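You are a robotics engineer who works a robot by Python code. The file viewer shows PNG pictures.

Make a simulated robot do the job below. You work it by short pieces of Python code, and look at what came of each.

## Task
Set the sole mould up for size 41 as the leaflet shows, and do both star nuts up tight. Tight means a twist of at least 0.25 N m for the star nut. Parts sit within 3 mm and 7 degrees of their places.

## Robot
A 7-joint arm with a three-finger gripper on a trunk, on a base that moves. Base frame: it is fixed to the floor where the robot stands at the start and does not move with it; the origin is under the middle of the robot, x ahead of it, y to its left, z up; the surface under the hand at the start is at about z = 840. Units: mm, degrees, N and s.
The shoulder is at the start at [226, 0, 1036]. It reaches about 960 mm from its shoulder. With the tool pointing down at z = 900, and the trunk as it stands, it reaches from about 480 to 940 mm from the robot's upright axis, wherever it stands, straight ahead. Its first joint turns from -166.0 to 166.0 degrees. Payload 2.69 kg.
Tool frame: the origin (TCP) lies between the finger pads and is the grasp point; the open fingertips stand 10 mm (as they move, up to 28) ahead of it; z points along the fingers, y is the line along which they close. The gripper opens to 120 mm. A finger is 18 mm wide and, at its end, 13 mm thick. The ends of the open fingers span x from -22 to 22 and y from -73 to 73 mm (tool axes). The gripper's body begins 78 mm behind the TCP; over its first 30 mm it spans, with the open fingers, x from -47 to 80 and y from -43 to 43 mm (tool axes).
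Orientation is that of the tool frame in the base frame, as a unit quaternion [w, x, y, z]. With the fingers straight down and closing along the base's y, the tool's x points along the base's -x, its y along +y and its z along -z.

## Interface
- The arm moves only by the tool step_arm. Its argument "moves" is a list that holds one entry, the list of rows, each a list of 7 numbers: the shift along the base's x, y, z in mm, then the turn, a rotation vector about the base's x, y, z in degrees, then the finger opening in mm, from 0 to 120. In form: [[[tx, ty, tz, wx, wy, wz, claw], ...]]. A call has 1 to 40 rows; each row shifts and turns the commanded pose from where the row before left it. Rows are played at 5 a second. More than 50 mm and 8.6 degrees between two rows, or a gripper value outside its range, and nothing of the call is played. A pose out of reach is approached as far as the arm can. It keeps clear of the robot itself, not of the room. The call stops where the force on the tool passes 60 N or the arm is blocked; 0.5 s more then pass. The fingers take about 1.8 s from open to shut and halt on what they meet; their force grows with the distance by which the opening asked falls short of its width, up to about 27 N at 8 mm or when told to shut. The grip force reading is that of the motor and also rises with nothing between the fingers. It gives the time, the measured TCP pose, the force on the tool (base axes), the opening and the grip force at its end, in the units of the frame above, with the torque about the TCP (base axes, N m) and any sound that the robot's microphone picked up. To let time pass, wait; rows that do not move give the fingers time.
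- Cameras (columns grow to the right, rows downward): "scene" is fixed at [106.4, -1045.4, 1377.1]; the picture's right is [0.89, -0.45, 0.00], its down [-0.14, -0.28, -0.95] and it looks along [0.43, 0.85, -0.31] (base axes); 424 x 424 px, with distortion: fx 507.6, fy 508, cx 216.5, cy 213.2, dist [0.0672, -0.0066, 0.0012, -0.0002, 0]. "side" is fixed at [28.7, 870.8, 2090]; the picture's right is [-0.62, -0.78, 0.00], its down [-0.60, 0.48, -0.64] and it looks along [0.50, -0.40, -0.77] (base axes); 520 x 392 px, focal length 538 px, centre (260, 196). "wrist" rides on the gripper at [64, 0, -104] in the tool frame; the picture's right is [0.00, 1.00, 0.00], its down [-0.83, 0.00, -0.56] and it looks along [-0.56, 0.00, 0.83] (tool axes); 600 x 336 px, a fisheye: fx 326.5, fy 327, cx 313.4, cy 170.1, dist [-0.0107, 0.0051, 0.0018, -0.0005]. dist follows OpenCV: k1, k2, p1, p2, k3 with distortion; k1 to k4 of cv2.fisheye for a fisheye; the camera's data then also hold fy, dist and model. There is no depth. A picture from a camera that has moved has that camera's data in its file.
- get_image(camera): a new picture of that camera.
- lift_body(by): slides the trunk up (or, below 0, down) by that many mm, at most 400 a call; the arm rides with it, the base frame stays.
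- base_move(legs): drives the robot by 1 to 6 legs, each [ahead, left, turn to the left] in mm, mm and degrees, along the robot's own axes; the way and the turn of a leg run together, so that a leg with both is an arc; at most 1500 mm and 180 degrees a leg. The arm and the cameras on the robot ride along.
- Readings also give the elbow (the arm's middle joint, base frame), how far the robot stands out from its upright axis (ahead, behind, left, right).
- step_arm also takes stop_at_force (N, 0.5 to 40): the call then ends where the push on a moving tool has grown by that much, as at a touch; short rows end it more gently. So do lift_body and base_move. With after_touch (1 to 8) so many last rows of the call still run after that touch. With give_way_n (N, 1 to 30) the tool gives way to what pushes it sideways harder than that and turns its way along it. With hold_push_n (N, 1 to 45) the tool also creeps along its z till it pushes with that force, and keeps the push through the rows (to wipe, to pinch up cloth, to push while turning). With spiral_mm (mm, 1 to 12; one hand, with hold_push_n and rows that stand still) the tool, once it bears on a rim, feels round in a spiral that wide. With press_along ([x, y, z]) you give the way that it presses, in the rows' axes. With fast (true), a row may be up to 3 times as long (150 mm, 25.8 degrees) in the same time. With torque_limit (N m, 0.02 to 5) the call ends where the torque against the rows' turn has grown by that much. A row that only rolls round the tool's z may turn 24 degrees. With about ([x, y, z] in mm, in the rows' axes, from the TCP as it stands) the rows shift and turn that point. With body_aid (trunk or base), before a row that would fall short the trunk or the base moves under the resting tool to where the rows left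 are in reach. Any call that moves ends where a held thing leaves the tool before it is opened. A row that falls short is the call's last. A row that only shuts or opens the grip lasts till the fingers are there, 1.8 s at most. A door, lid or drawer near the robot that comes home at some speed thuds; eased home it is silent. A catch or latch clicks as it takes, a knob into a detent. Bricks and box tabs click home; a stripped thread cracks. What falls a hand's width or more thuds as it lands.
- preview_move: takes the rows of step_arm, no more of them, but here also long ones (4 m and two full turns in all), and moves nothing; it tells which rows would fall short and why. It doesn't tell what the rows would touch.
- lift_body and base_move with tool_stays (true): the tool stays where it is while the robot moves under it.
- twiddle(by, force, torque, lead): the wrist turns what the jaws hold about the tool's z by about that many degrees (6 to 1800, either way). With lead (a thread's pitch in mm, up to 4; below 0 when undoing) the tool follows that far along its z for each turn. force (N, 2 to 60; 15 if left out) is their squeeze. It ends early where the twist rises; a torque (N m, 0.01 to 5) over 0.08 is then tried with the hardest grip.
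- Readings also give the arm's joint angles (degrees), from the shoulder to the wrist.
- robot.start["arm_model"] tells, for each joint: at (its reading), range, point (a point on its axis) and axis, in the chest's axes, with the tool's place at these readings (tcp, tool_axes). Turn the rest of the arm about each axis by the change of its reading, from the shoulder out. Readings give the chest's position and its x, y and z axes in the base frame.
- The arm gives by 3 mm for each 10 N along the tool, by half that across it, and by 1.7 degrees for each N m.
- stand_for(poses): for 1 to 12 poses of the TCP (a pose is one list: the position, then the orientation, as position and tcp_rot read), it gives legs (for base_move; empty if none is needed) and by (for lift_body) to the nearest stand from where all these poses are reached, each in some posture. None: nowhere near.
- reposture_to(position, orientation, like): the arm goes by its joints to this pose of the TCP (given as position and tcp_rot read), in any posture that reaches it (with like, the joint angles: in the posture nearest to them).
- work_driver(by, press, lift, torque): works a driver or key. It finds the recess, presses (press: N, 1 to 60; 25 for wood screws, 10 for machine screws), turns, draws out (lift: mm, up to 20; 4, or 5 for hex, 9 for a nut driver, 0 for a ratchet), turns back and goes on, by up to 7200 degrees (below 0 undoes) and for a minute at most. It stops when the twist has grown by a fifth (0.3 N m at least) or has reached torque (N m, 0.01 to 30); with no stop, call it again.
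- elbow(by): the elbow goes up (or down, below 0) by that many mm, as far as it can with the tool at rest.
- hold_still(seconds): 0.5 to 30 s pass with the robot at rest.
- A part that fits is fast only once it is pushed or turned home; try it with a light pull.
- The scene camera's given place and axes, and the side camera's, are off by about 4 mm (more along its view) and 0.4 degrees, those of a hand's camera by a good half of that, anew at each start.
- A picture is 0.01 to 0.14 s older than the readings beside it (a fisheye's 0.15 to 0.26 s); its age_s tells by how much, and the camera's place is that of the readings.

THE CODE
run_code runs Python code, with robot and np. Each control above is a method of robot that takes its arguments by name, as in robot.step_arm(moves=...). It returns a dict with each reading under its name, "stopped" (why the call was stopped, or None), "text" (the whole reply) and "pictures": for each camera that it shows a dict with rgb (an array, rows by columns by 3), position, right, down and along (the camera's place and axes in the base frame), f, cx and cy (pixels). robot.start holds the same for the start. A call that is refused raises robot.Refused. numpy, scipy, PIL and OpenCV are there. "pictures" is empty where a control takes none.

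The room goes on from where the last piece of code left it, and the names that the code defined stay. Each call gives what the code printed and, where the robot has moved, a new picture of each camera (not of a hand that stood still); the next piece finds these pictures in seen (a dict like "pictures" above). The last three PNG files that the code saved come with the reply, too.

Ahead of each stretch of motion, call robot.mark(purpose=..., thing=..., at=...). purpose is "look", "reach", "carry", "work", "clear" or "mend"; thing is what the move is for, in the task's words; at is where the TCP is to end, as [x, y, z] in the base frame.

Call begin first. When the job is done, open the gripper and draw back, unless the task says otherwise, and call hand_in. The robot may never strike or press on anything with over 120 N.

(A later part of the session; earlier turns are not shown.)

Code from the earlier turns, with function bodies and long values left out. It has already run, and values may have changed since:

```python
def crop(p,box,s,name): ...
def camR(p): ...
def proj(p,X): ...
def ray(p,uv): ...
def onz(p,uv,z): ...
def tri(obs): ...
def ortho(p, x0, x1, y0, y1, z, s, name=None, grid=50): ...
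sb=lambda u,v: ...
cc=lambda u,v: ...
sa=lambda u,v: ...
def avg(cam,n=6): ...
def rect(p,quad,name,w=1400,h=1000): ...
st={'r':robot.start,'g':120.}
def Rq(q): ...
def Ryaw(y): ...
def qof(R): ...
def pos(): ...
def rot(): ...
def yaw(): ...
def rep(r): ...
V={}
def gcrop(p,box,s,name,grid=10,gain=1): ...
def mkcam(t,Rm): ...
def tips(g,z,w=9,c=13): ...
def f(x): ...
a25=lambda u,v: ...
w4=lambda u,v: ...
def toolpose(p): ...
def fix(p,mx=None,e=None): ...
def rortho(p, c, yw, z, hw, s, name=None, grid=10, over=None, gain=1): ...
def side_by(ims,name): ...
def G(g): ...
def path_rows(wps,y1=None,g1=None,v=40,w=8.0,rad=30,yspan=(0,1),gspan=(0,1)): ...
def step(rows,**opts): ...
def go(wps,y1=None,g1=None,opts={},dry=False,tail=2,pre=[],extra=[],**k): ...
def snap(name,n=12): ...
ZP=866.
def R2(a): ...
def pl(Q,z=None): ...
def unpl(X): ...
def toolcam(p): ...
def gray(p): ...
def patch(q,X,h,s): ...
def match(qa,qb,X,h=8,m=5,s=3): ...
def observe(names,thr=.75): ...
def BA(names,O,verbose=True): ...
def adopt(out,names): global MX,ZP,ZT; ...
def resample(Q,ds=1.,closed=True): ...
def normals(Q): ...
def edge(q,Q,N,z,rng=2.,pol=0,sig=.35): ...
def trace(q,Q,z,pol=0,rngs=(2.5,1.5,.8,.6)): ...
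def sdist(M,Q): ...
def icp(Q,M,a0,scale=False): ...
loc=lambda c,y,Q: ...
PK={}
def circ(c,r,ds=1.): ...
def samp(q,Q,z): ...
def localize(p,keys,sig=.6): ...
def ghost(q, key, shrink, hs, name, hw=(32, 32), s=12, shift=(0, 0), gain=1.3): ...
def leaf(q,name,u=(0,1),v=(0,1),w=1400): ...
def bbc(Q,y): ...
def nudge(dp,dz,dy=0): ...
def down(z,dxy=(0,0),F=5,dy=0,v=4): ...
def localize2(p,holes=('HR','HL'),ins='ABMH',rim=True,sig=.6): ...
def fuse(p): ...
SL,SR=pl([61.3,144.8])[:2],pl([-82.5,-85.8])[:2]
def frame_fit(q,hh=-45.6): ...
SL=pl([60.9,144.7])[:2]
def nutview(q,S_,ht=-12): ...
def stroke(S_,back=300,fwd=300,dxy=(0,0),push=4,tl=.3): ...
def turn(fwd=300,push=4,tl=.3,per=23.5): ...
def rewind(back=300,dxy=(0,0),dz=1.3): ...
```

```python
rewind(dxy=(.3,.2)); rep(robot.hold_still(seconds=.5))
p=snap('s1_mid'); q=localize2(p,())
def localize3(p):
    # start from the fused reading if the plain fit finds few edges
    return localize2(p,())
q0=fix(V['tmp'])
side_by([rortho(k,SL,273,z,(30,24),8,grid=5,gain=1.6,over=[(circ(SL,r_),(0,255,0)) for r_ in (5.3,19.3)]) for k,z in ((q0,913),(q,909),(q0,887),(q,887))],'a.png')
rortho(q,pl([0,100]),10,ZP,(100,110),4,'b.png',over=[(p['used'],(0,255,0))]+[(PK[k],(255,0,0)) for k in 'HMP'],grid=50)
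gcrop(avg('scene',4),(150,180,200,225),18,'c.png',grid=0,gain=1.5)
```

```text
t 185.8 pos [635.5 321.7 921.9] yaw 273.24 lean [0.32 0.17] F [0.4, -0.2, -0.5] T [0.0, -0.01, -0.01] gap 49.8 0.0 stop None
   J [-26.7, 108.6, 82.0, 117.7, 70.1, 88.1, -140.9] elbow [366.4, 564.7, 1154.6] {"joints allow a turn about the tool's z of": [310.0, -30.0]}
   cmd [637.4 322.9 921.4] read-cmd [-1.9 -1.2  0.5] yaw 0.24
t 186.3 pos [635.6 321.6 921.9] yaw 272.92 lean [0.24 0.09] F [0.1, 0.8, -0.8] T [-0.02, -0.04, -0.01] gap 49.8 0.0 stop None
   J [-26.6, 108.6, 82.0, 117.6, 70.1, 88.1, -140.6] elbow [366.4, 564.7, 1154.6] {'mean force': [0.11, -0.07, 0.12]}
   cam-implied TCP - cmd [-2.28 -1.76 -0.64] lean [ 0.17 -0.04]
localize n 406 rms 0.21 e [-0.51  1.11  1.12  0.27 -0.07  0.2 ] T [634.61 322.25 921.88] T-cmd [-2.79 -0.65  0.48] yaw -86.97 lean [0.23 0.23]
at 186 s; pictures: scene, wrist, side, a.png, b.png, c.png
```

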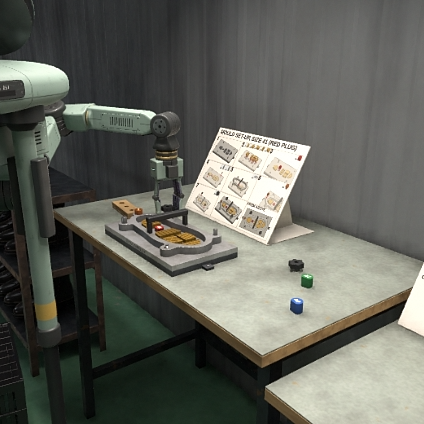

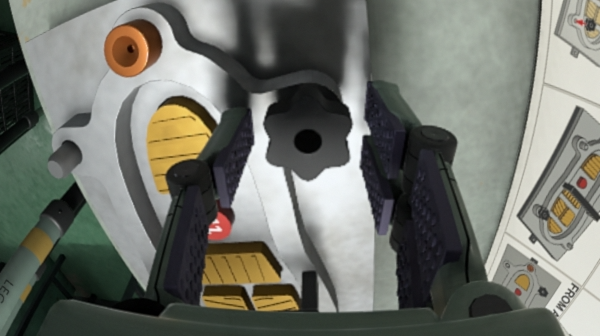

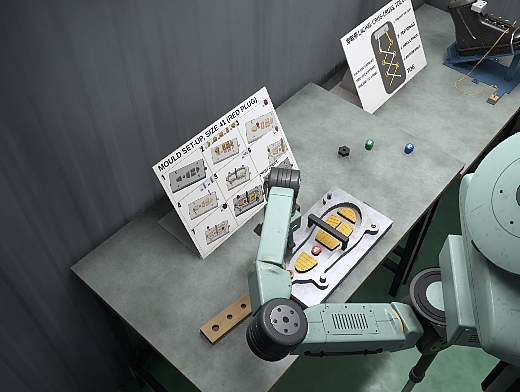

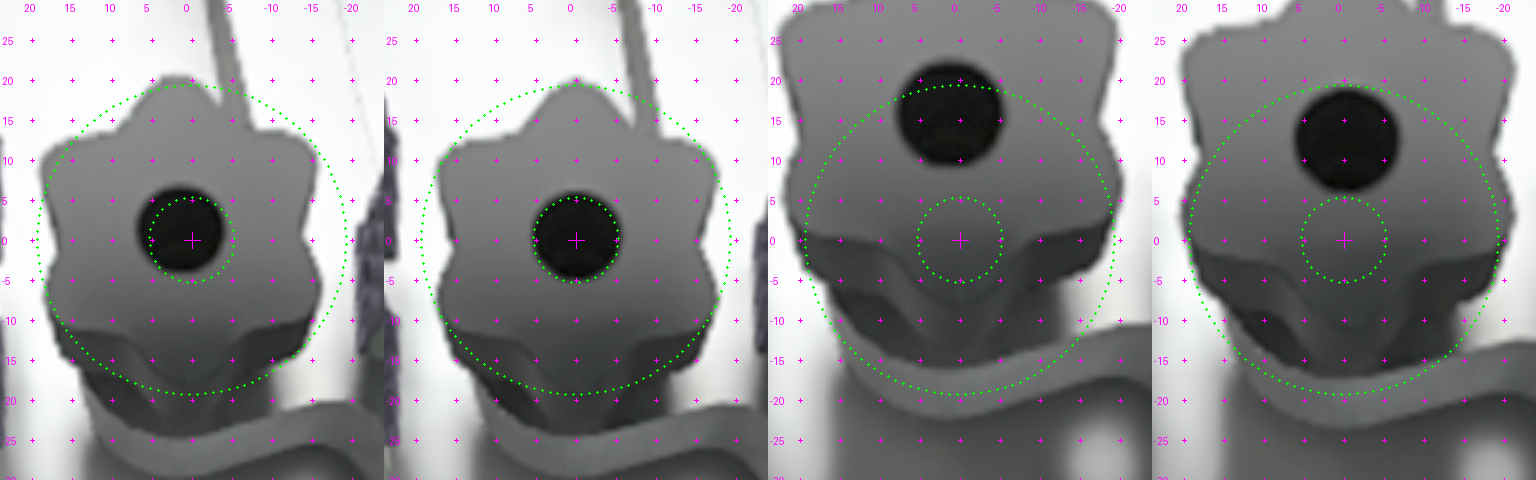

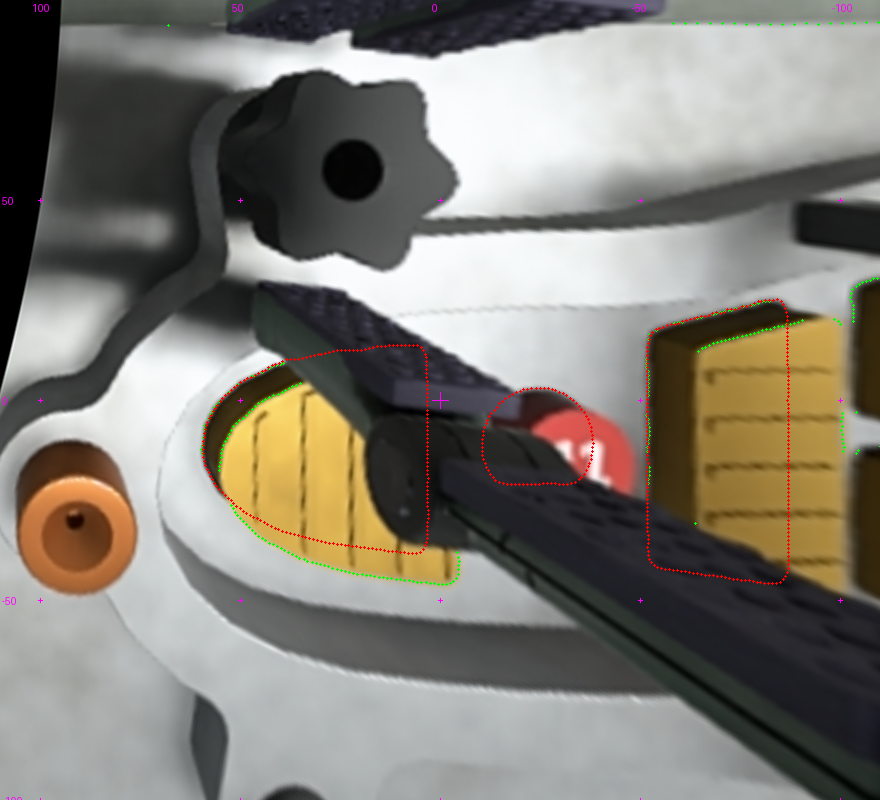

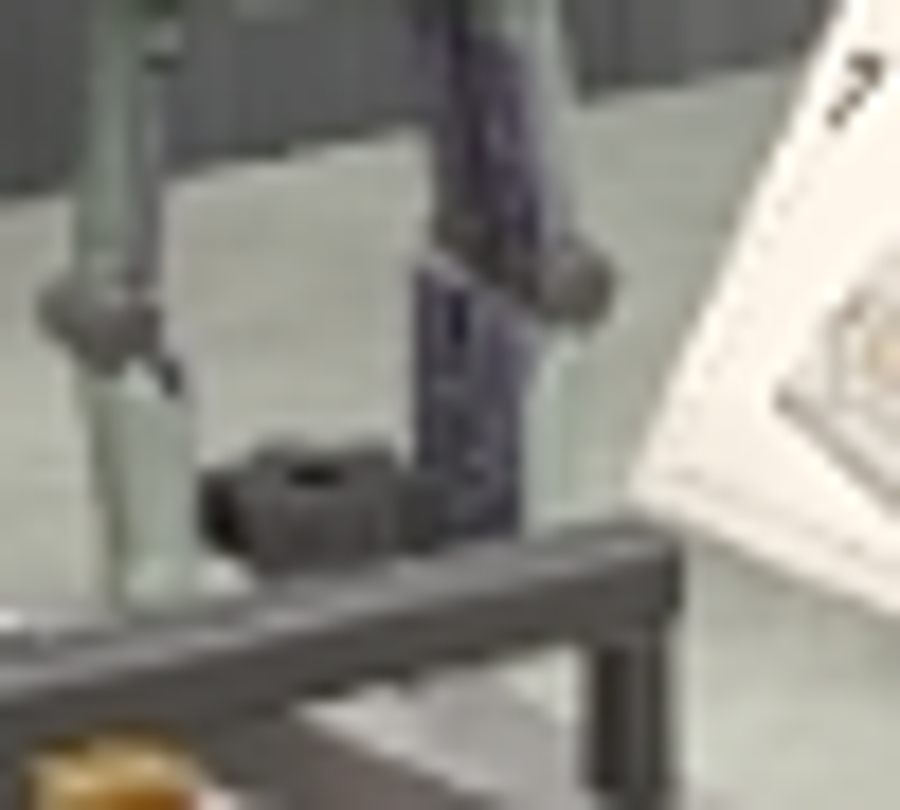

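```python
r=turn(tl=.3,per=12); print(r['text'])
```

```text
t 187.3 pos [635.8 321.6 921.9] yaw 272.92 lean [0.24 0.09] F [1.3, 0.0, 0.4] T [0.0, -0.02, -0.02] gap 32.8 26.9 stop None
   J [-26.6, 108.6, 82.0, 117.6, 70.1, 88.1, -140.6] elbow [366.4, 564.7, 1154.6] {'mean force': [0.47, -0.09, 0.09], "joints allow a turn about the tool's z of": [310.0, -30.0]}
   cmd [637.4 322.9 921.4] read-cmd [-1.6 -1.3  0.5] yaw -0.08
t 192.0 pos [635.  323.9 919.9] yaw 38.28 lean [0.07 0.51] F [-1.4, -1.7, 1.1] T [-0.04, 0.26, -0.37] gap 32.8 26.3 stop stopped in row 21: the torque grew by the amount asked; the commanded pose is now the measured one
   J [-22.6, 91.1, 71.9, 117.4, 80.8, 105.7, 89.8] elbow [393.8, 573.3, 1052.5] {"joints allow a turn about the tool's z of": [80.0, -270.0], 'stopped in row 21': 'the torque grew by the amount asked; the commanded pose is now the measured one'}
   planned end [637.4 322.9 921.4]
yaw now 38.28160271024676
t: 192.0
position: [635.0, 323.9, 919.9]
tcp_rot: [0.002, -0.328, 0.945, 0.004]
contact_force: [-1.4, -1.7, 1.1]
wrist_torque: [-0.04, 0.26, -0.37]
finger_gap: 32.8
finger_force: 26.3
joint angles: [-22.6, 91.1, 71.9, 117.4, 80.8, 105.7, 89.8]
elbow: [393.8, 573.3, 1052.5]
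joints allow a turn about the tool's z of: [80.0, -270.0]
trunk travel left (down, up): [-613.0, 0.0]
robot x, y, heading: [59.2, 95.9, 44.4]
stands out: [644.0, 306.0, 306.0, 306.0]
chest position: [152.2, 185.0, 1036.4]
chest axes: [[0.716, 0.6981, 0.0002], [-0.6981, 0.716, -0.0001], [-0.0002, -0.0001, 1.0]]
stopped in row 21: the torque grew by the amount asked; the commanded pose is now the measured one
at 192 s; pictures: scene, wrist, side
```

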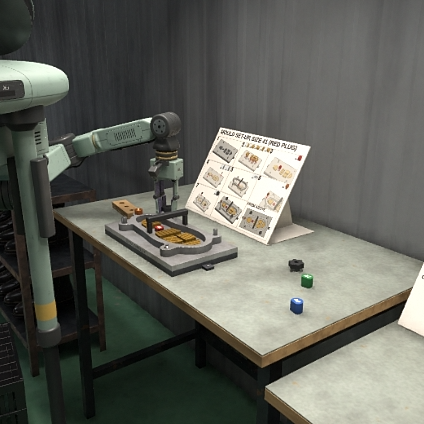

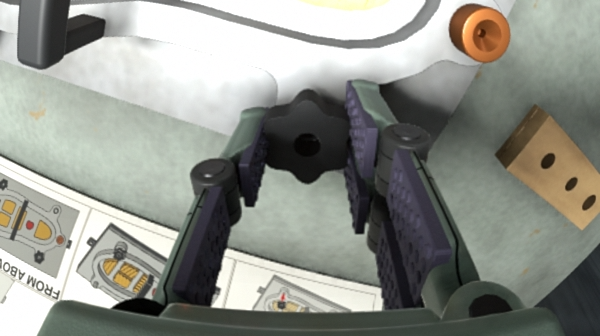

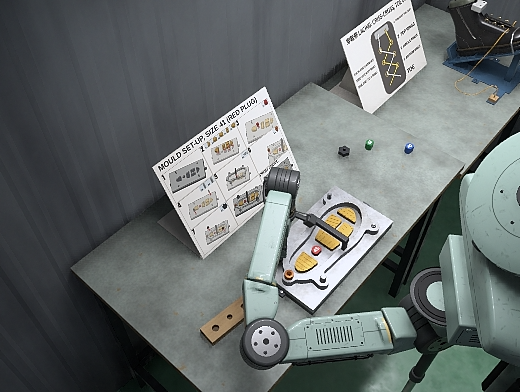

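```python
def snug(target=.45,d=2,nmax=8):
    for i in range(nmax):
        r=step([[0,0,0,0,0,-d,22]])
        if r['wrist_torque'][2]>=target or r['stopped']: break
    return r
snug()
p=snap('s1_tight'); rortho(toolcam(p),(0,0),0,-11.5,(28,28),12,'a.png',grid=5,gain=2)
```

```text
t 192.5 pos [635.1 324.  919.9] yaw 37.92 lean [-0.07  0.22] F [-4.6, -1.6, 0.7] T [0.12, 0.12, 0.29] gap 32.8 26.7 stop None
   J [-22.9, 92.2, 72.8, 117.3, 80.0, 104.5, 90.5] elbow [396.2, 571.5, 1059.1] {"joints allow a turn about the tool's z of": [80.0, -270.0]}
   cmd [635.  323.9 919.9] read-cmd [0.1 0.1 0. ] yaw 1.64
t 193.0 pos [635.2 324.1 920. ] yaw 36.25 lean [-0.25  0.04] F [-4.5, -1.7, -0.7] T [-0.03, -0.06, 0.64] gap 32.8 25.9 stop None
   J [-23.3, 93.7, 73.8, 117.1, 79.0, 102.9, 92.4] elbow [393.1, 575.2, 1068.5] {"joints allow a turn about the tool's z of": [80.0, -270.0]}
   cmd [635.  323.9 919.9] read-cmd [0.2 0.2 0.1] yaw 1.97
   cam-implied TCP - cmd [ 0.14 -0.5   0.9 ] lean [-0.19  0.1 ]
at 193 s; pictures: scene, wrist, side, a.png
```

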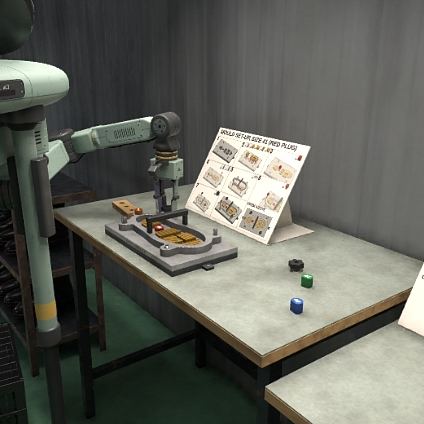

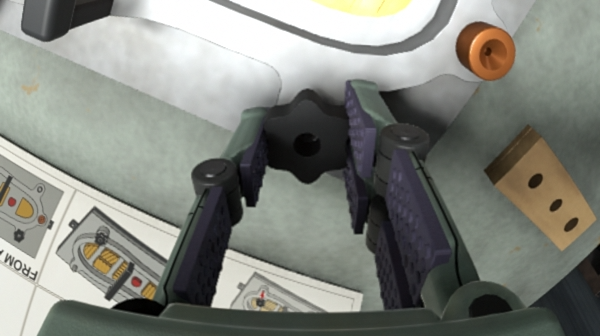

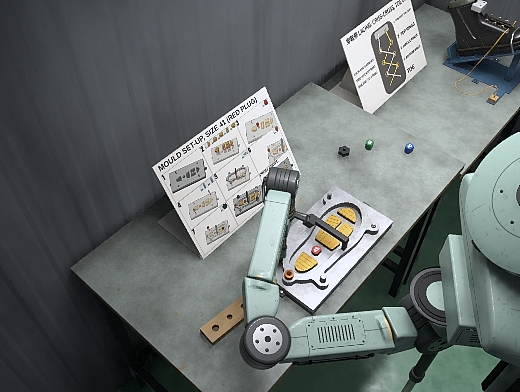

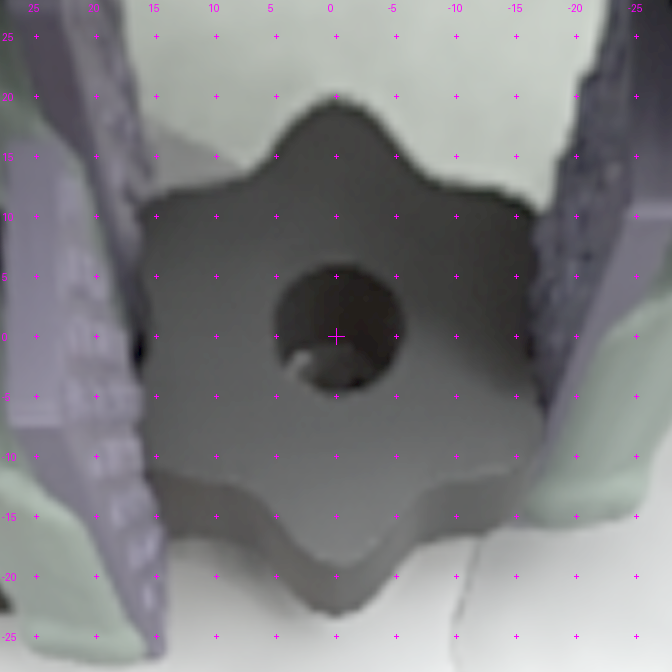

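```python
robot.mark(purpose='clear',thing='first star nut',at=[635,323,975])
step([[-.5,0,.5,0,0,1,52],G(52)])
c=st['cmd']
robot.mark(purpose='reach',thing='second star nut',at=[813,-93.5,872])
r=go([[c[0],c[1],980],[700,170,980],[813,-93.5,950],[813,-93.5,903]],130,56,yspan=(.12,.88),gspan=(.2,.7),rad=25); assert r
p=snap('s2_pre'); q=fuse(p); print(q['T'])
rortho(q,(813,-93.5),130,859.6,(28,28),14,'a.png',grid=5,gain=1.8)
gcrop(avg('scene',4),(95,190,245,280),10,'b.png',grid=0,gain=1.3)
```

```text
t 194.5 pos [636.1 322.8 920. ] yaw 36.25 lean [0.08 0.51] F [-0.7, 0.1, 0.2] T [-0.01, -0.01, -0.03] gap 51.5 0.0 stop None
   J [-23.8, 95.6, 74.7, 117.4, 78.2, 101.2, 92.6] elbow [388.3, 574.3, 1079.8] {"joints allow a turn about the tool's z of": [80.0, -270.0]}
   cmd [634.5 323.9 920.4] read-cmd [ 1.6 -1.1 -0.4] yaw 0.97
t 198.6 pos [815.4 -94.9 903.7] yaw 131.07 lean [-0.01  0.26] F [1.2, 0.7, 0.2] T [0.02, 0.0, 0.0] gap 55.6 0.0 stop None
   J [53.8, 103.2, 100.9, 42.5, 73.2, 92.8, -2.1] elbow [563.1, 162.6, 1114.9] {'mean force': [0.11, -0.21, -0.48], "joints allow a turn about the tool's z of": [170.0, -170.0]}
   cmd [813.  -93.5 903. ] read-cmd [ 2.4 -1.4  0.7] yaw 1.07
   cam-implied TCP - cmd [ 2.76 -2.28  2.19] lean [-0.11  0.25]
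[815.58 -95.34 904.44]
at 199 s; pictures: scene, wrist, side, a.png, b.png
```

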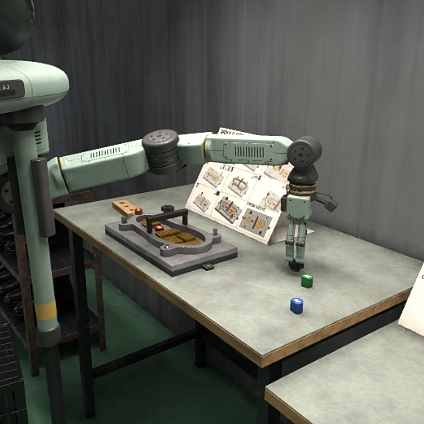

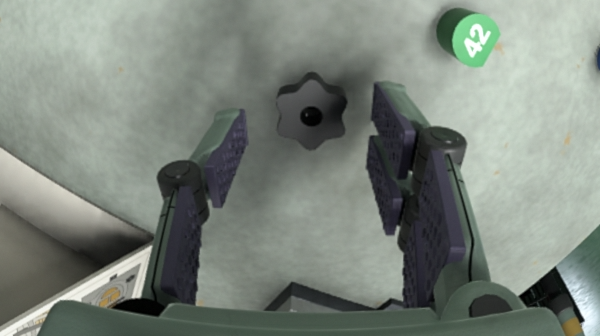

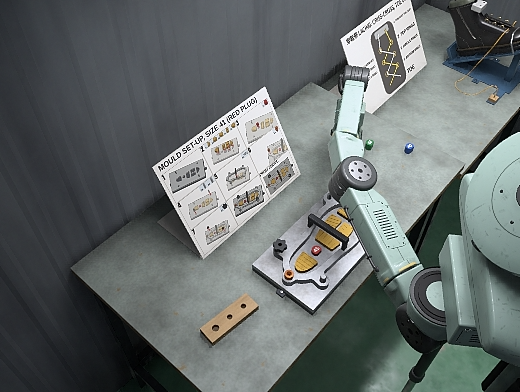

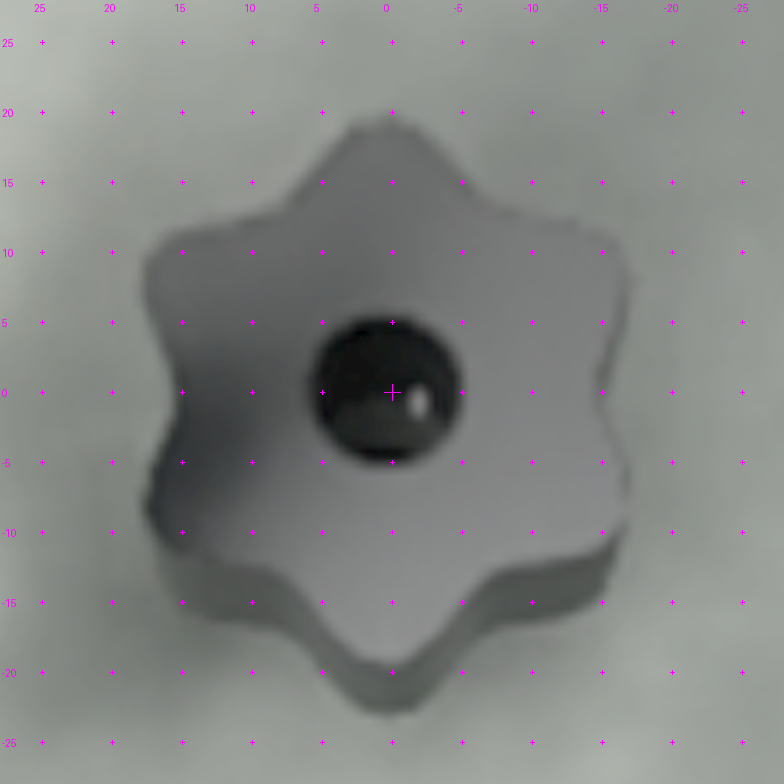

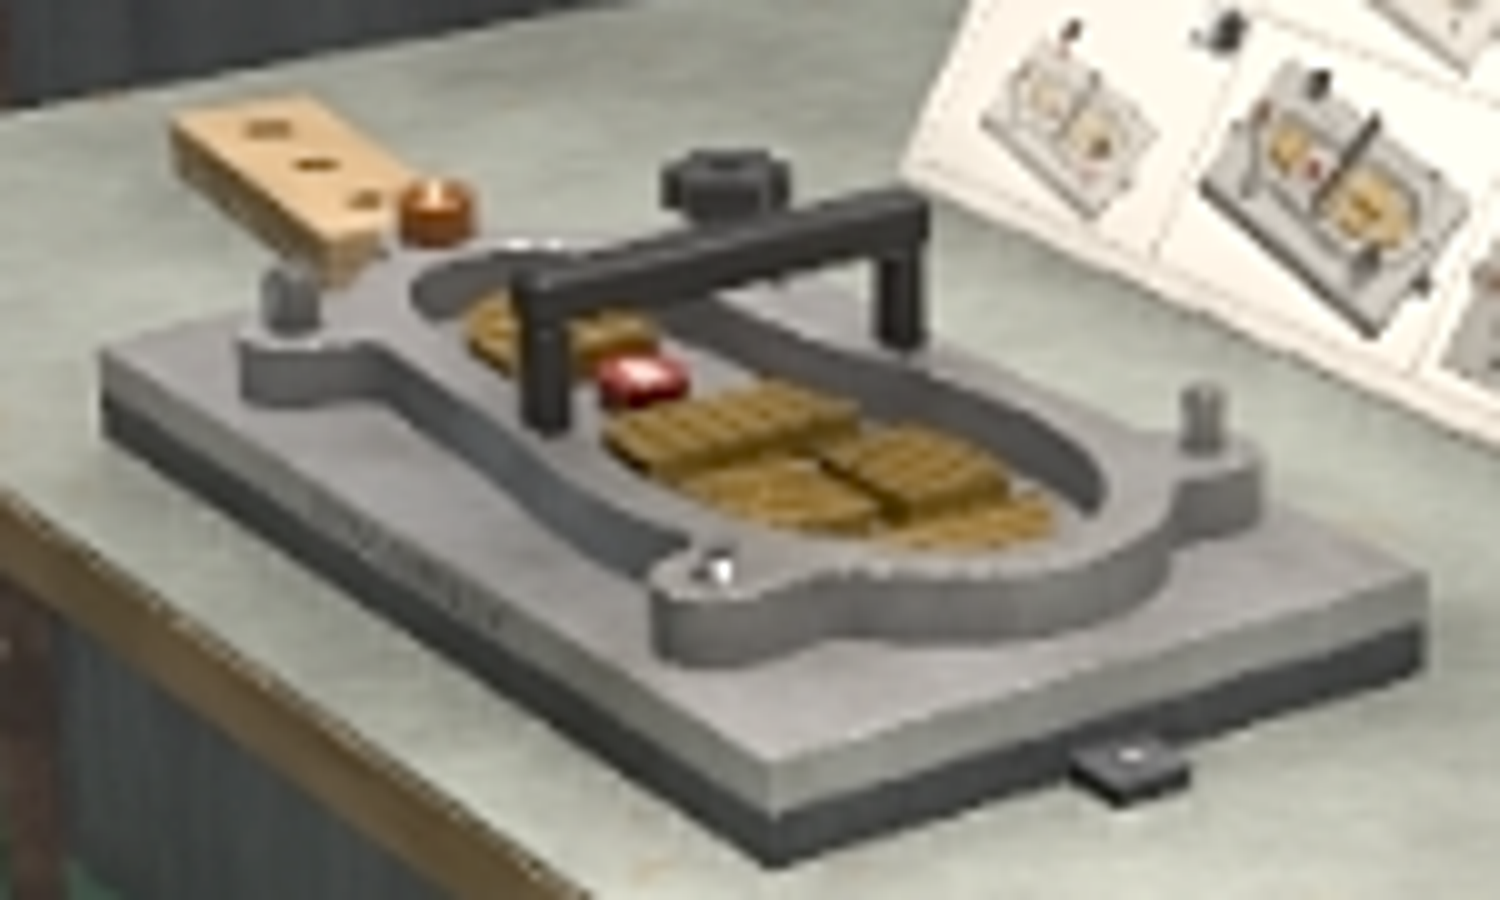

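```python
st['cmd']=q['T'].copy(); st['yaw']=131.
r=go([[812.8,-93.7,890],[812.8,-93.7,872]],130,46,v=20,tail=0,extra=[G(22)]); assert r
assert 30<st['r']['finger_gap']<40
robot.mark(purpose='carry',thing='second star nut',at=[534,71,928])
r=go([[812.8,-93.7,952],[SR[0],SR[1],958],[SR[0],SR[1],938]],243,rad=22,v=34,yspan=(.12,.92)); assert r
p=snap('s2_hover'); q=localize2(p,()); nutview(q,SR,-12.5)
rortho(q,pl([-30,-60]),10,ZP,(100,110),4,'b.png',over=[(p['used'],(0,255,0))]+[(PK[k],(255,0,0)) for k in 'ABM'],grid=50)
```

```text
t 200.5 pos [811.7 -93.7 872.5] yaw 130.10 lean [-0.06  0.15] F [0.8, -0.5, 0.1] T [0.0, -0.01, 0.01] gap 32.9 27.0 stop None
   J [51.6, 101.3, 101.4, 47.3, 74.1, 89.7, -3.5] elbow [565.1, 176.5, 1102.5] {"joints allow a turn about the tool's z of": [170.0, -170.0]}
   cmd [812.8 -93.7 872. ] read-cmd [-1.1  0.   0.5] yaw 0.10
t 204.8 pos [532.2  71.7 936.6] yaw 243.09 lean [-0.17 -0.38] F [-0.2, -0.4, -0.3] T [0.01, -0.02, 0.0] gap 32.9 26.9 stop None
   J [6.2, 110.7, 76.6, 127.1, 65.4, 87.4, -154.0] elbow [505.0, 435.1, 1172.9] {'mean force': [0.4, -0.41, -1.1], "joints allow a turn about the tool's z of": [330.0, -20.0]}
   cmd [533.65  71.18 938.  ] read-cmd [-1.45  0.52 -1.4 ] yaw 0.09
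   cam-implied TCP - cmd [-1.05  0.42 -0.83] lean [-0.29 -0.22]
localize n 54 rms 0.18 e [-0.68  0.48 -0.38 -0.02 -0.03 -0.03] T [531.93  72.07 936.79] T-cmd [-1.73  0.9  -1.21] yaw -116.93 lean [-0.27 -0.24]
nut centre - stud [-2.02  0.77] in hand [ 0.24 -0.2 ] [11.33 10.65]
at 205 s; pictures: scene, wrist, side, a.png, b.png
```

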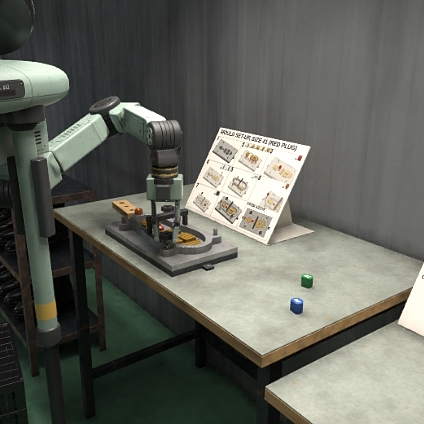

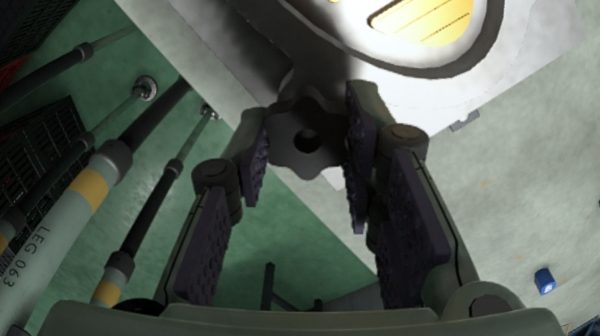

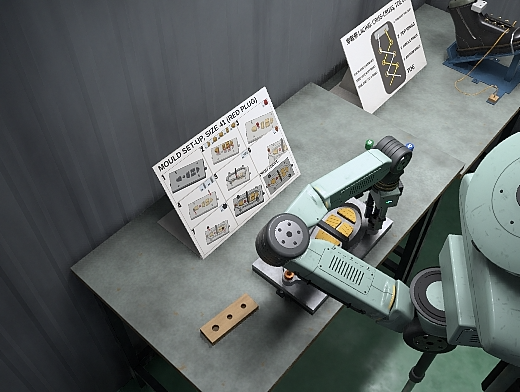

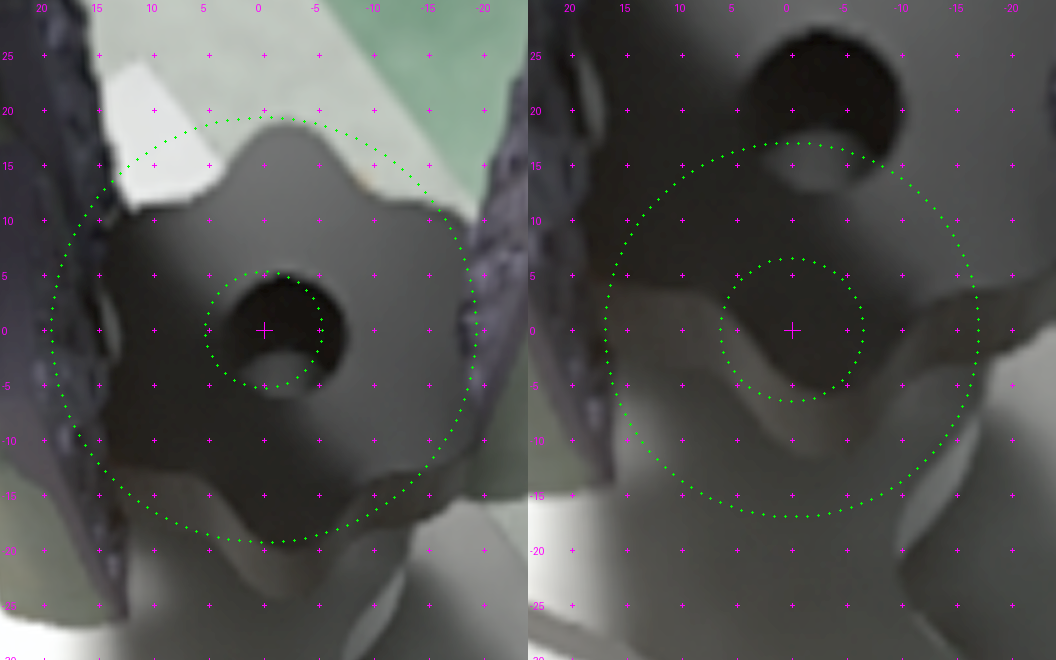

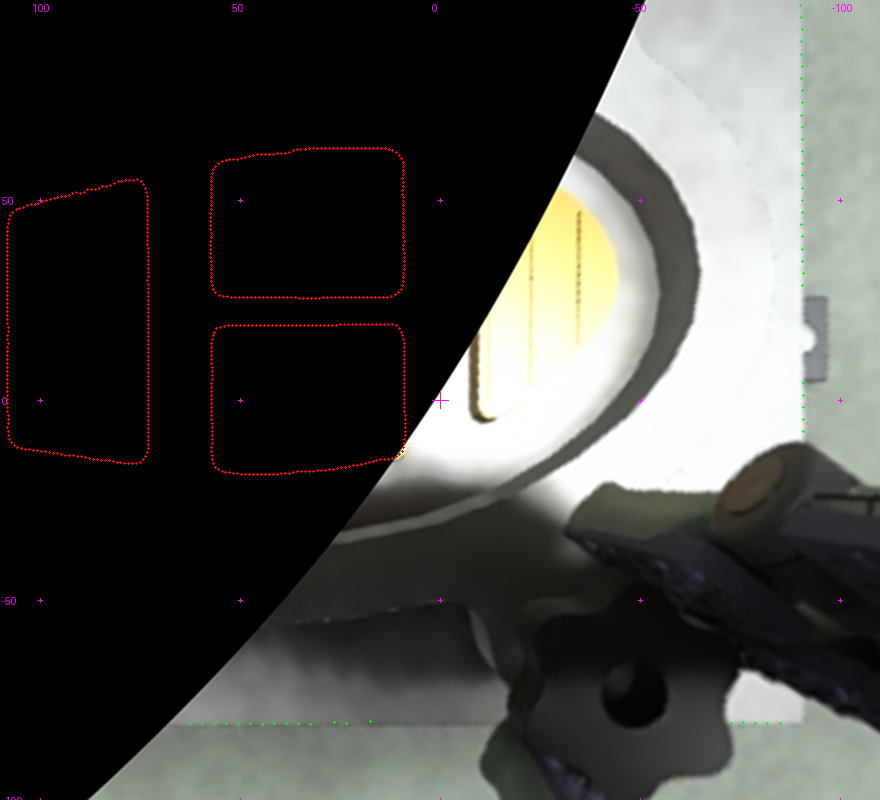

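```python
down(921,(1.5,-1.1),F=5,v=2.5)
p=snap('s2_touch'); q=localize2(p,()); nutview(q,SR,-12.5)
```

```text
t 206.7 pos [532.6  70.5 928.9] yaw 243.09 lean [-0.11 -0.47] F [0.8, 0.1, -2.5] T [-0.01, 0.01, 0.01] gap 32.9 27.0 stop stopped in row 7: the force on the tool changed by as much as was asked; the commanded pose now lies on the row's line, as far along as the tool got
   J [6.5, 110.3, 77.9, 127.5, 66.6, 86.3, -154.2] elbow [510.7, 434.2, 1171.0] {"joints allow a turn about the tool's z of": [330.0, -20.0], 'stopped in row 7': "the force on the tool changed by as much as was asked; the commanded pose now lies on the row's line, as far along as the tool got"}
   planned end [535.15  70.08 921.  ]
   cam-implied TCP - cmd [-0.13 -1.21 -2.03] lean [-0.17 -0.49]
localize n 58 rms 0.20 e [-1.94  1.55  0.54  0.07  0.05  0.02] T [533.08  70.42 927.41] T-cmd [-2.07  0.35 -1.49] yaw -116.99 lean [-0.22 -0.42]
nut centre - stud [-0.68 -0.72] in hand [ 0.02 -0.11] [11.02 11.08]
at 207 s; pictures: scene, wrist, side, a.png
```

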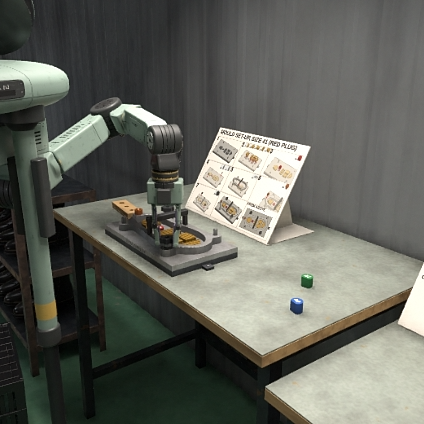

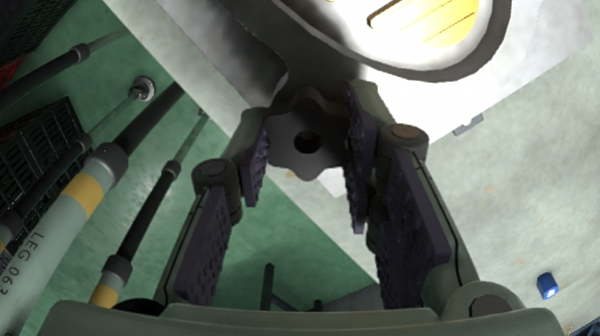

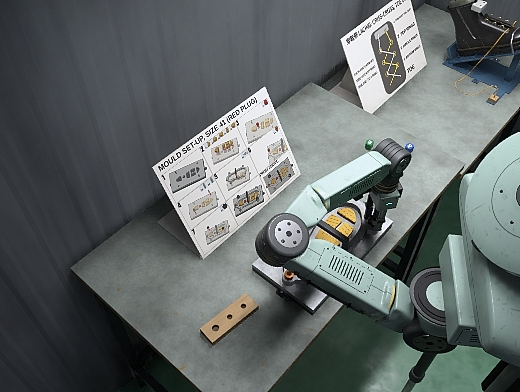

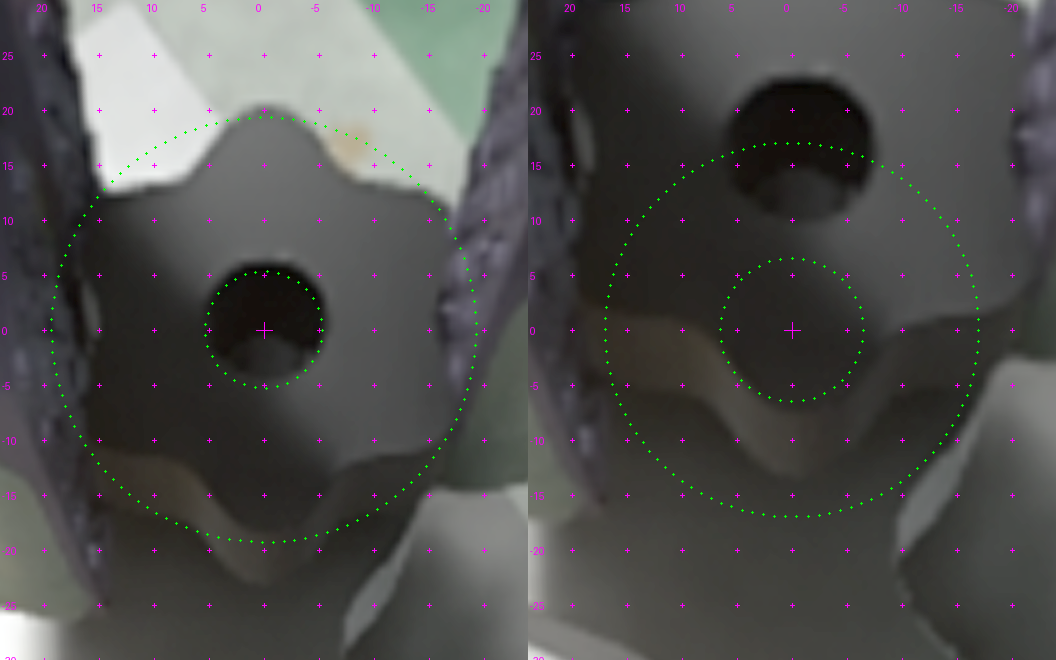

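```python
robot.mark(purpose='work',thing='second star nut',at=[534,71,921])
r=step([[.3,.3,0,.4,-.15,-8,22]]+[[0,0,0,0,0,-23,22]]*13,hold_push_n=5,torque_limit=.3)
```

```text
t 210.5 pos [534.7  70.4 926.8] yaw -63.76 lean [ 0.33 -0.34] F [4.9, -4.7, 2.9] T [0.05, 0.13, 0.01] gap 32.9 27.1 stop None
   J [15.8, 82.9, 64.6, 127.6, 80.2, 114.1, 144.1] elbow [554.9, 398.5, 1004.9] {"joints allow a turn about the tool's z of": [20.0, -330.0]}
   planned end [535.45  70.38 928.9 ]
at 210 s; pictures: scene, wrist, side
```

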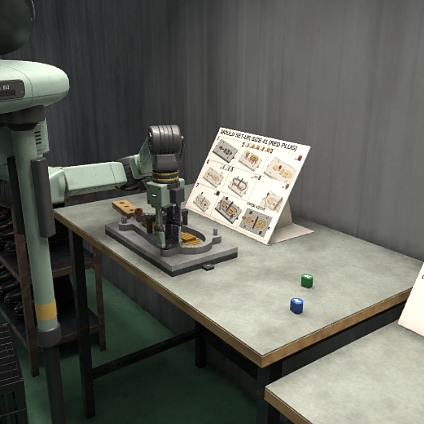

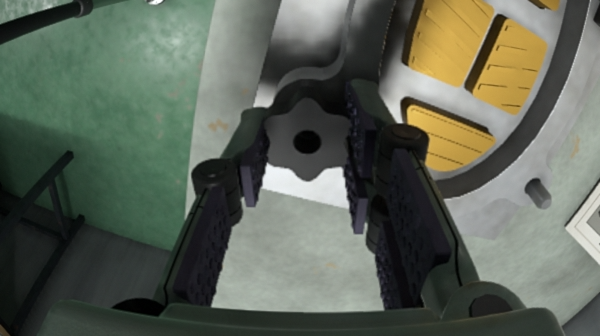

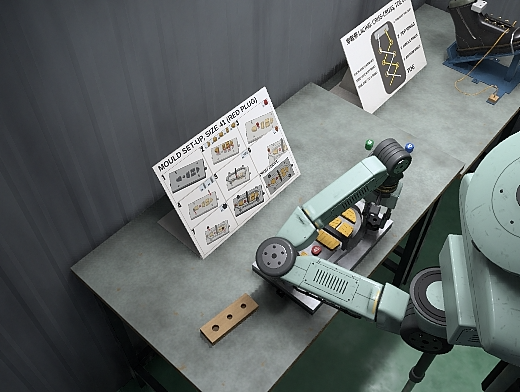

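```python
rewind(dxy=(.4,-.4)); r=turn(tl=.15)
assert not r['stopped'] and r['elbow'][2]>990
F=np.array(r['contact_force'][:2]); rewind(dxy=tuple(F*.06)); r=turn(tl=.15)
```

```text
t 214.0 pos [534.6  70.1 926.3] yaw 236.36 lean [ 0.21 -0.15] F [-0.1, -0.7, 0.3] T [-0.03, -0.01, 0.01] gap 49.6 0.0 stop None
   J [6.7, 110.7, 78.4, 127.5, 66.9, 86.0, -147.6] elbow [510.9, 432.1, 1169.9] {"joints allow a turn about the tool's z of": [320.0, -30.0]}
   cmd [535.1  70.  928.1] read-cmd [-0.5  0.1 -1.8] yaw 0.36
t 214.9 pos [533.6  71.4 925.8] yaw 235.95 lean [-0.05 -0.15] F [-2.1, 2.4, 1.1] T [0.05, 0.05, -0.02] gap 32.9 26.6 stop None
   J [6.7, 110.6, 78.3, 127.5, 66.7, 86.3, -147.1] elbow [510.9, 432.1, 1169.9] {'mean force': [-1.15, 1.14, 0.47], "joints allow a turn about the tool's z of": [320.0, -30.0]}
   cmd [535.1  70.  928.1] read-cmd [-1.5  1.4 -2.3] yaw -0.05
t 218.4 pos [535.4  69.3 924.8] yaw -64.01 lean [ 0.19 -0.12] F [0.2, 2.0, 2.7] T [-0.02, 0.03, 0.03] gap 32.9 26.7 stop None
   J [15.6, 83.5, 65.2, 127.6, 80.0, 113.5, 144.5] elbow [554.5, 398.4, 1011.8] {"joints allow a turn about the tool's z of": [20.0, -330.0]}
   planned end [535.1  70.  928.1]
t 221.8 pos [533.7  68.7 925.1] yaw 236.21 lean [0.26 0.01] F [-0.4, -1.0, -0.2] T [0.01, -0.01, 0.02] gap 49.6 0.0 stop None
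   J [6.9, 111.2, 78.7, 127.5, 66.8, 85.7, -147.6] elbow [510.6, 431.5, 1175.8] {"joints allow a turn about the tool's z of": [320.0, -30.0]}
   cmd [535.41  69.42 926.1 ] read-cmd [-1.71 -0.72 -1.  ] yaw 0.21
t 222.7 pos [533.7  69.8 925.4] yaw 236.21 lean [0.26 0.01] F [-1.9, 1.3, -0.9] T [0.02, 0.05, 0.01] gap 32.8 26.8 stop None
   J [6.8, 111.2, 78.7, 127.5, 66.6, 85.8, -147.5] elbow [508.1, 430.5, 1173.6] {'mean force': [-0.71, 0.56, -0.13], "joints allow a turn about the tool's z of": [320.0, -30.0]}
   cmd [535.41  69.42 926.1 ] read-cmd [-1.71  0.38 -0.7 ] yaw 0.21
t 226.2 pos [533.3  69.7 924.4] yaw -63.76 lean [ 0.1  -0.06] F [-0.1, 2.6, 2.2] T [0.03, 0.02, 0.05] gap 32.8 27.2 stop None
   J [15.5, 83.8, 65.7, 127.4, 79.8, 113.1, 144.4] elbow [551.3, 401.1, 1012.5] {"joints allow a turn about the tool's z of": [20.0, -330.0]}
   planned end [535.41  69.42 926.1 ]
at 226 s; pictures: scene, wrist, side
```

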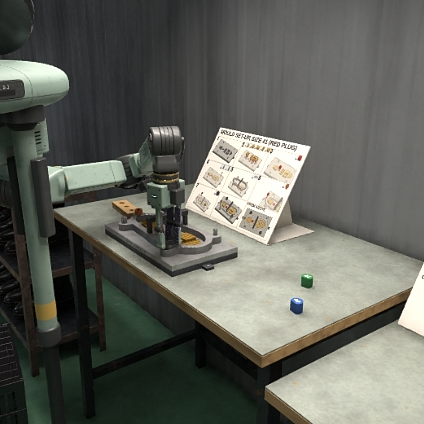

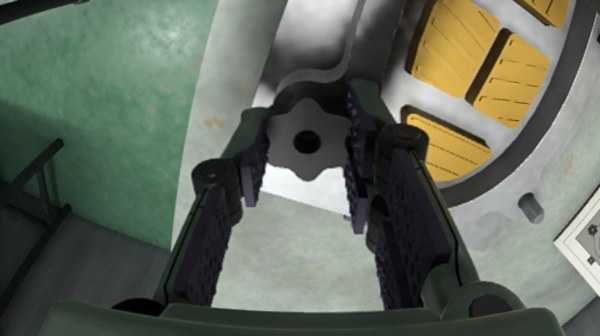

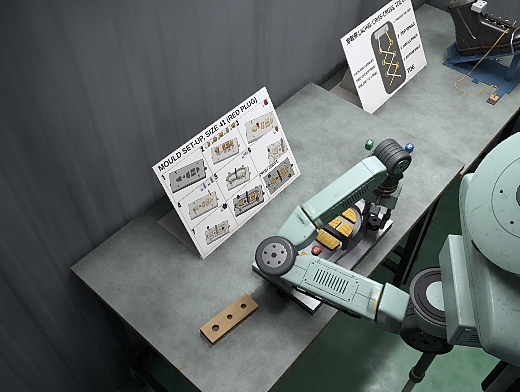

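```python
rewind(dxy=(0,.2),dz=.8); r=turn(tl=.15,per=20)
if not r['stopped']:
    rewind(dxy=tuple(np.array(r['contact_force'][:2])*.06),dz=.8); r=turn(tl=.15,per=10)
print(r['text'])
```

```text
t 229.9 pos [532.9  69.6 924.6] yaw 236.21 lean [0.3  0.16] F [-0.2, -0.3, 0.3] T [0.01, 0.03, 0.01] gap 49.7 0.0 stop None
   J [6.8, 111.6, 79.0, 127.6, 66.7, 85.3, -147.3] elbow [507.1, 429.6, 1174.8] {"joints allow a turn about the tool's z of": [320.0, -30.0]}
   cmd [533.3  69.9 925.2] read-cmd [-0.4 -0.3 -0.6] yaw 0.21
t 231.1 pos [532.4  69.9 922.7] yaw 236.05 lean [0.15 0.21] F [-1.8, 1.1, 0.4] T [0.05, 0.04, 0.01] gap 32.8 26.8 stop None
   J [6.8, 111.5, 79.1, 127.6, 66.6, 85.4, -147.3] elbow [510.4, 429.5, 1174.5] {'mean force': [-0.57, 0.38, 0.03], "joints allow a turn about the tool's z of": [320.0, -30.0]}
   cmd [533.3  69.9 925.2] read-cmd [-0.9  0.  -2.5] yaw 0.05
t 234.5 pos [534.1  70.6 922.9] yaw -63.85 lean [0.02 0.26] F [-1.1, 3.1, 2.1] T [0.05, 0.08, 0.06] gap 32.8 26.3 stop None
   J [15.4, 83.9, 66.0, 127.4, 79.8, 112.9, 144.5] elbow [552.4, 400.0, 1011.4] {"joints allow a turn about the tool's z of": [20.0, -330.0]}
   planned end [533.3  69.9 925.2]
t 238.4 pos [533.4  69.3 921.6] yaw 236.21 lean [ 0.16 -0.05] F [0.8, 0.0, -0.4] T [0.0, 0.0, 0.05] gap 49.6 0.1 stop None
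   J [6.6, 111.5, 79.3, 127.8, 66.9, 85.0, -147.3] elbow [504.3, 429.9, 1172.7] {"joints allow a turn about the tool's z of": [320.0, -30.0]}
   cmd [534.03  70.79 923.7 ] read-cmd [-0.63 -1.49 -2.1 ] yaw 0.21
t 239.2 pos [532.1  70.7 922.2] yaw 236.21 lean [0.26 0.01] F [0.1, 0.9, 0.2] T [0.05, 0.05, 0.0] gap 32.7 24.7 stop None
   J [6.6, 111.5, 79.2, 127.8, 66.8, 85.1, -147.3] elbow [504.3, 429.9, 1172.7] {'mean force': [0.13, 0.15, 0.21], "joints allow a turn about the tool's z of": [320.0, -30.0]}
   cmd [534.03  70.79 923.7 ] read-cmd [-1.93 -0.09 -1.5 ] yaw 0.21
t 244.8 pos [534.5  70.1 920.8] yaw -5.39 lean [-0.11  0.12] F [-0.3, 0.1, -0.3] T [0.17, 0.03, -0.2] gap 32.7 26.5 stop stopped in row 26: the torque grew by the amount asked; the commanded pose is now the measured one
   J [13.4, 88.0, 68.4, 127.5, 78.0, 108.4, 87.0] elbow [548.8, 410.6, 1038.0] {"joints allow a turn about the tool's z of": [80.0, -270.0], 'stopped in row 26': 'the torque grew by the amount asked; the commanded pose is now the measured one'}
   planned end [534.03  70.79 923.7 ]
yaw now -5.3871080139018375
t: 244.8
position: [534.5, 70.1, 920.8]
tcp_rot: [-0.001, 0.047, 0.999, 0.001]
contact_force: [-0.3, 0.1, -0.3]
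wrist_torque: [0.17, 0.03, -0.2]
finger_gap: 32.7
finger_force: 26.5
joint angles: [13.4, 88.0, 68.4, 127.5, 78.0, 108.4, 87.0]
elbow: [548.8, 410.6, 1038.0]
joints allow a turn about the tool's z of: [80.0, -270.0]
trunk travel left (down, up): [-614.0, -1.0]
robot x, y, heading: [59.3, 96.1, 44.4]
stands out: [640.0, 306.0, 306.0, 401.0]
chest position: [152.2, 185.6, 1037.1]
chest axes: [[0.7158, 0.6983, 0.0], [-0.6983, 0.7158, 0.0], [0.0, 0.0001, 1.0]]
stopped in row 26: the torque grew by the amount asked; the commanded pose is now the measured one
at 245 s; pictures: scene, wrist, side
```

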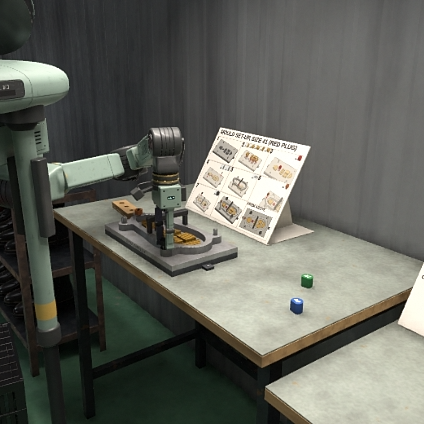

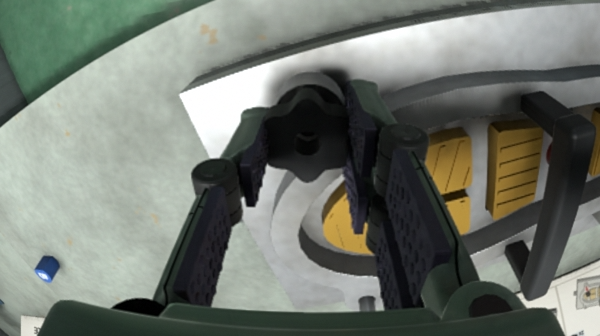

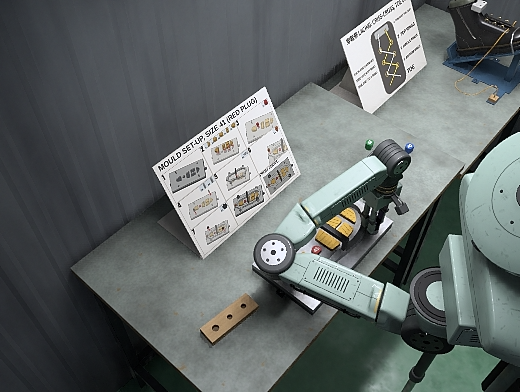

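```python
r=snug(.45,2,10); print(r['text'])
```

```text
t 245.8 pos [534.6  70.1 920.8] yaw -6.77 lean [-0.22  0.24] F [-1.6, 0.6, -4.4] T [-0.02, -0.15, 0.26] gap 32.7 26.8 stop None
   J [13.0, 89.4, 69.1, 127.5, 77.3, 107.0, 88.9] elbow [547.4, 414.6, 1046.9] {"joints allow a turn about the tool's z of": [80.0, -270.0]}
   cmd [534.5  70.1 920.8] read-cmd [0.1 0.  0. ] yaw 0.62
t 246.3 pos [534.6  70.1 920.8] yaw -8.38 lean [-0.1   0.24] F [-0.6, -0.9, -1.3] T [0.31, -0.1, 0.2] gap 32.7 27.1 stop None
   J [12.3, 90.7, 70.0, 127.6, 76.7, 105.4, 90.8] elbow [544.7, 417.9, 1055.7] {"joints allow a turn about the tool's z of": [80.0, -270.0]}
   cmd [534.5  70.1 920.8] read-cmd [0.1 0.  0. ] yaw 1.01
t 246.8 pos [534.6  70.  920.9] yaw -10.21 lean [-0.22  0.13] F [-0.8, -0.8, -4.0] T [-0.06, 0.04, 0.39] gap 32.7 26.1 stop None
   J [11.8, 92.3, 70.8, 127.6, 76.0, 103.8, 93.1] elbow [542.7, 421.1, 1064.3] {"joints allow a turn about the tool's z of": [80.0, -270.0]}
   cmd [534.5  70.1 920.8] read-cmd [ 0.1 -0.1  0.1] yaw 1.17
t 247.4 pos [534.6  70.  920.9] yaw -12.17 lean [-0.2   0.25] F [-1.1, -0.6, -2.8] T [0.29, -0.18, 0.42] gap 32.7 26.7 stop None
   J [11.3, 93.8, 71.6, 127.5, 75.3, 102.2, 95.5] elbow [541.5, 423.3, 1074.4] {"joints allow a turn about the tool's z of": [70.0, -280.0]}
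   cmd [534.5  70.1 920.8] read-cmd [ 0.1 -0.1  0.1] yaw 1.21
t 247.9 pos [534.6  70.  920.9] yaw -13.89 lean [-0.19  0.37] F [0.1, 0.7, -4.8] T [-0.17, 0.01, 0.58] gap 32.7 27.0 stop None
   J [10.8, 95.5, 72.2, 127.4, 74.4, 100.8, 97.7] elbow [538.7, 425.1, 1080.5] {"joints allow a turn about the tool's z of": [70.0, -280.0]}
   cmd [534.5  70.1 920.8] read-cmd [ 0.1 -0.1  0.1] yaw 1.49
t: 247.9
position: [534.6, 70.0, 920.9]
tcp_rot: [-0.002, 0.121, 0.993, 0.003]
contact_force: [0.1, 0.7, -4.8]
wrist_torque: [-0.17, 0.01, 0.58]
finger_gap: 32.7
finger_force: 27.0
joint angles: [10.8, 95.5, 72.2, 127.4, 74.4, 100.8, 97.7]
elbow: [538.7, 425.1, 1080.5]
joints allow a turn about the tool's z of: [70.0, -280.0]
trunk travel left (down, up): [-614.0, -1.0]
robot x, y, heading: [59.3, 96.1, 44.4]
stands out: [638.0, 306.0, 306.0, 402.0]
chest position: [151.6, 184.9, 1037.3]
chest axes: [[0.7157, 0.6984, 0.0], [-0.6984, 0.7157, 0.0001], [0.0001, -0.0001, 1.0]]
at 248 s; pictures: scene, wrist, side
```

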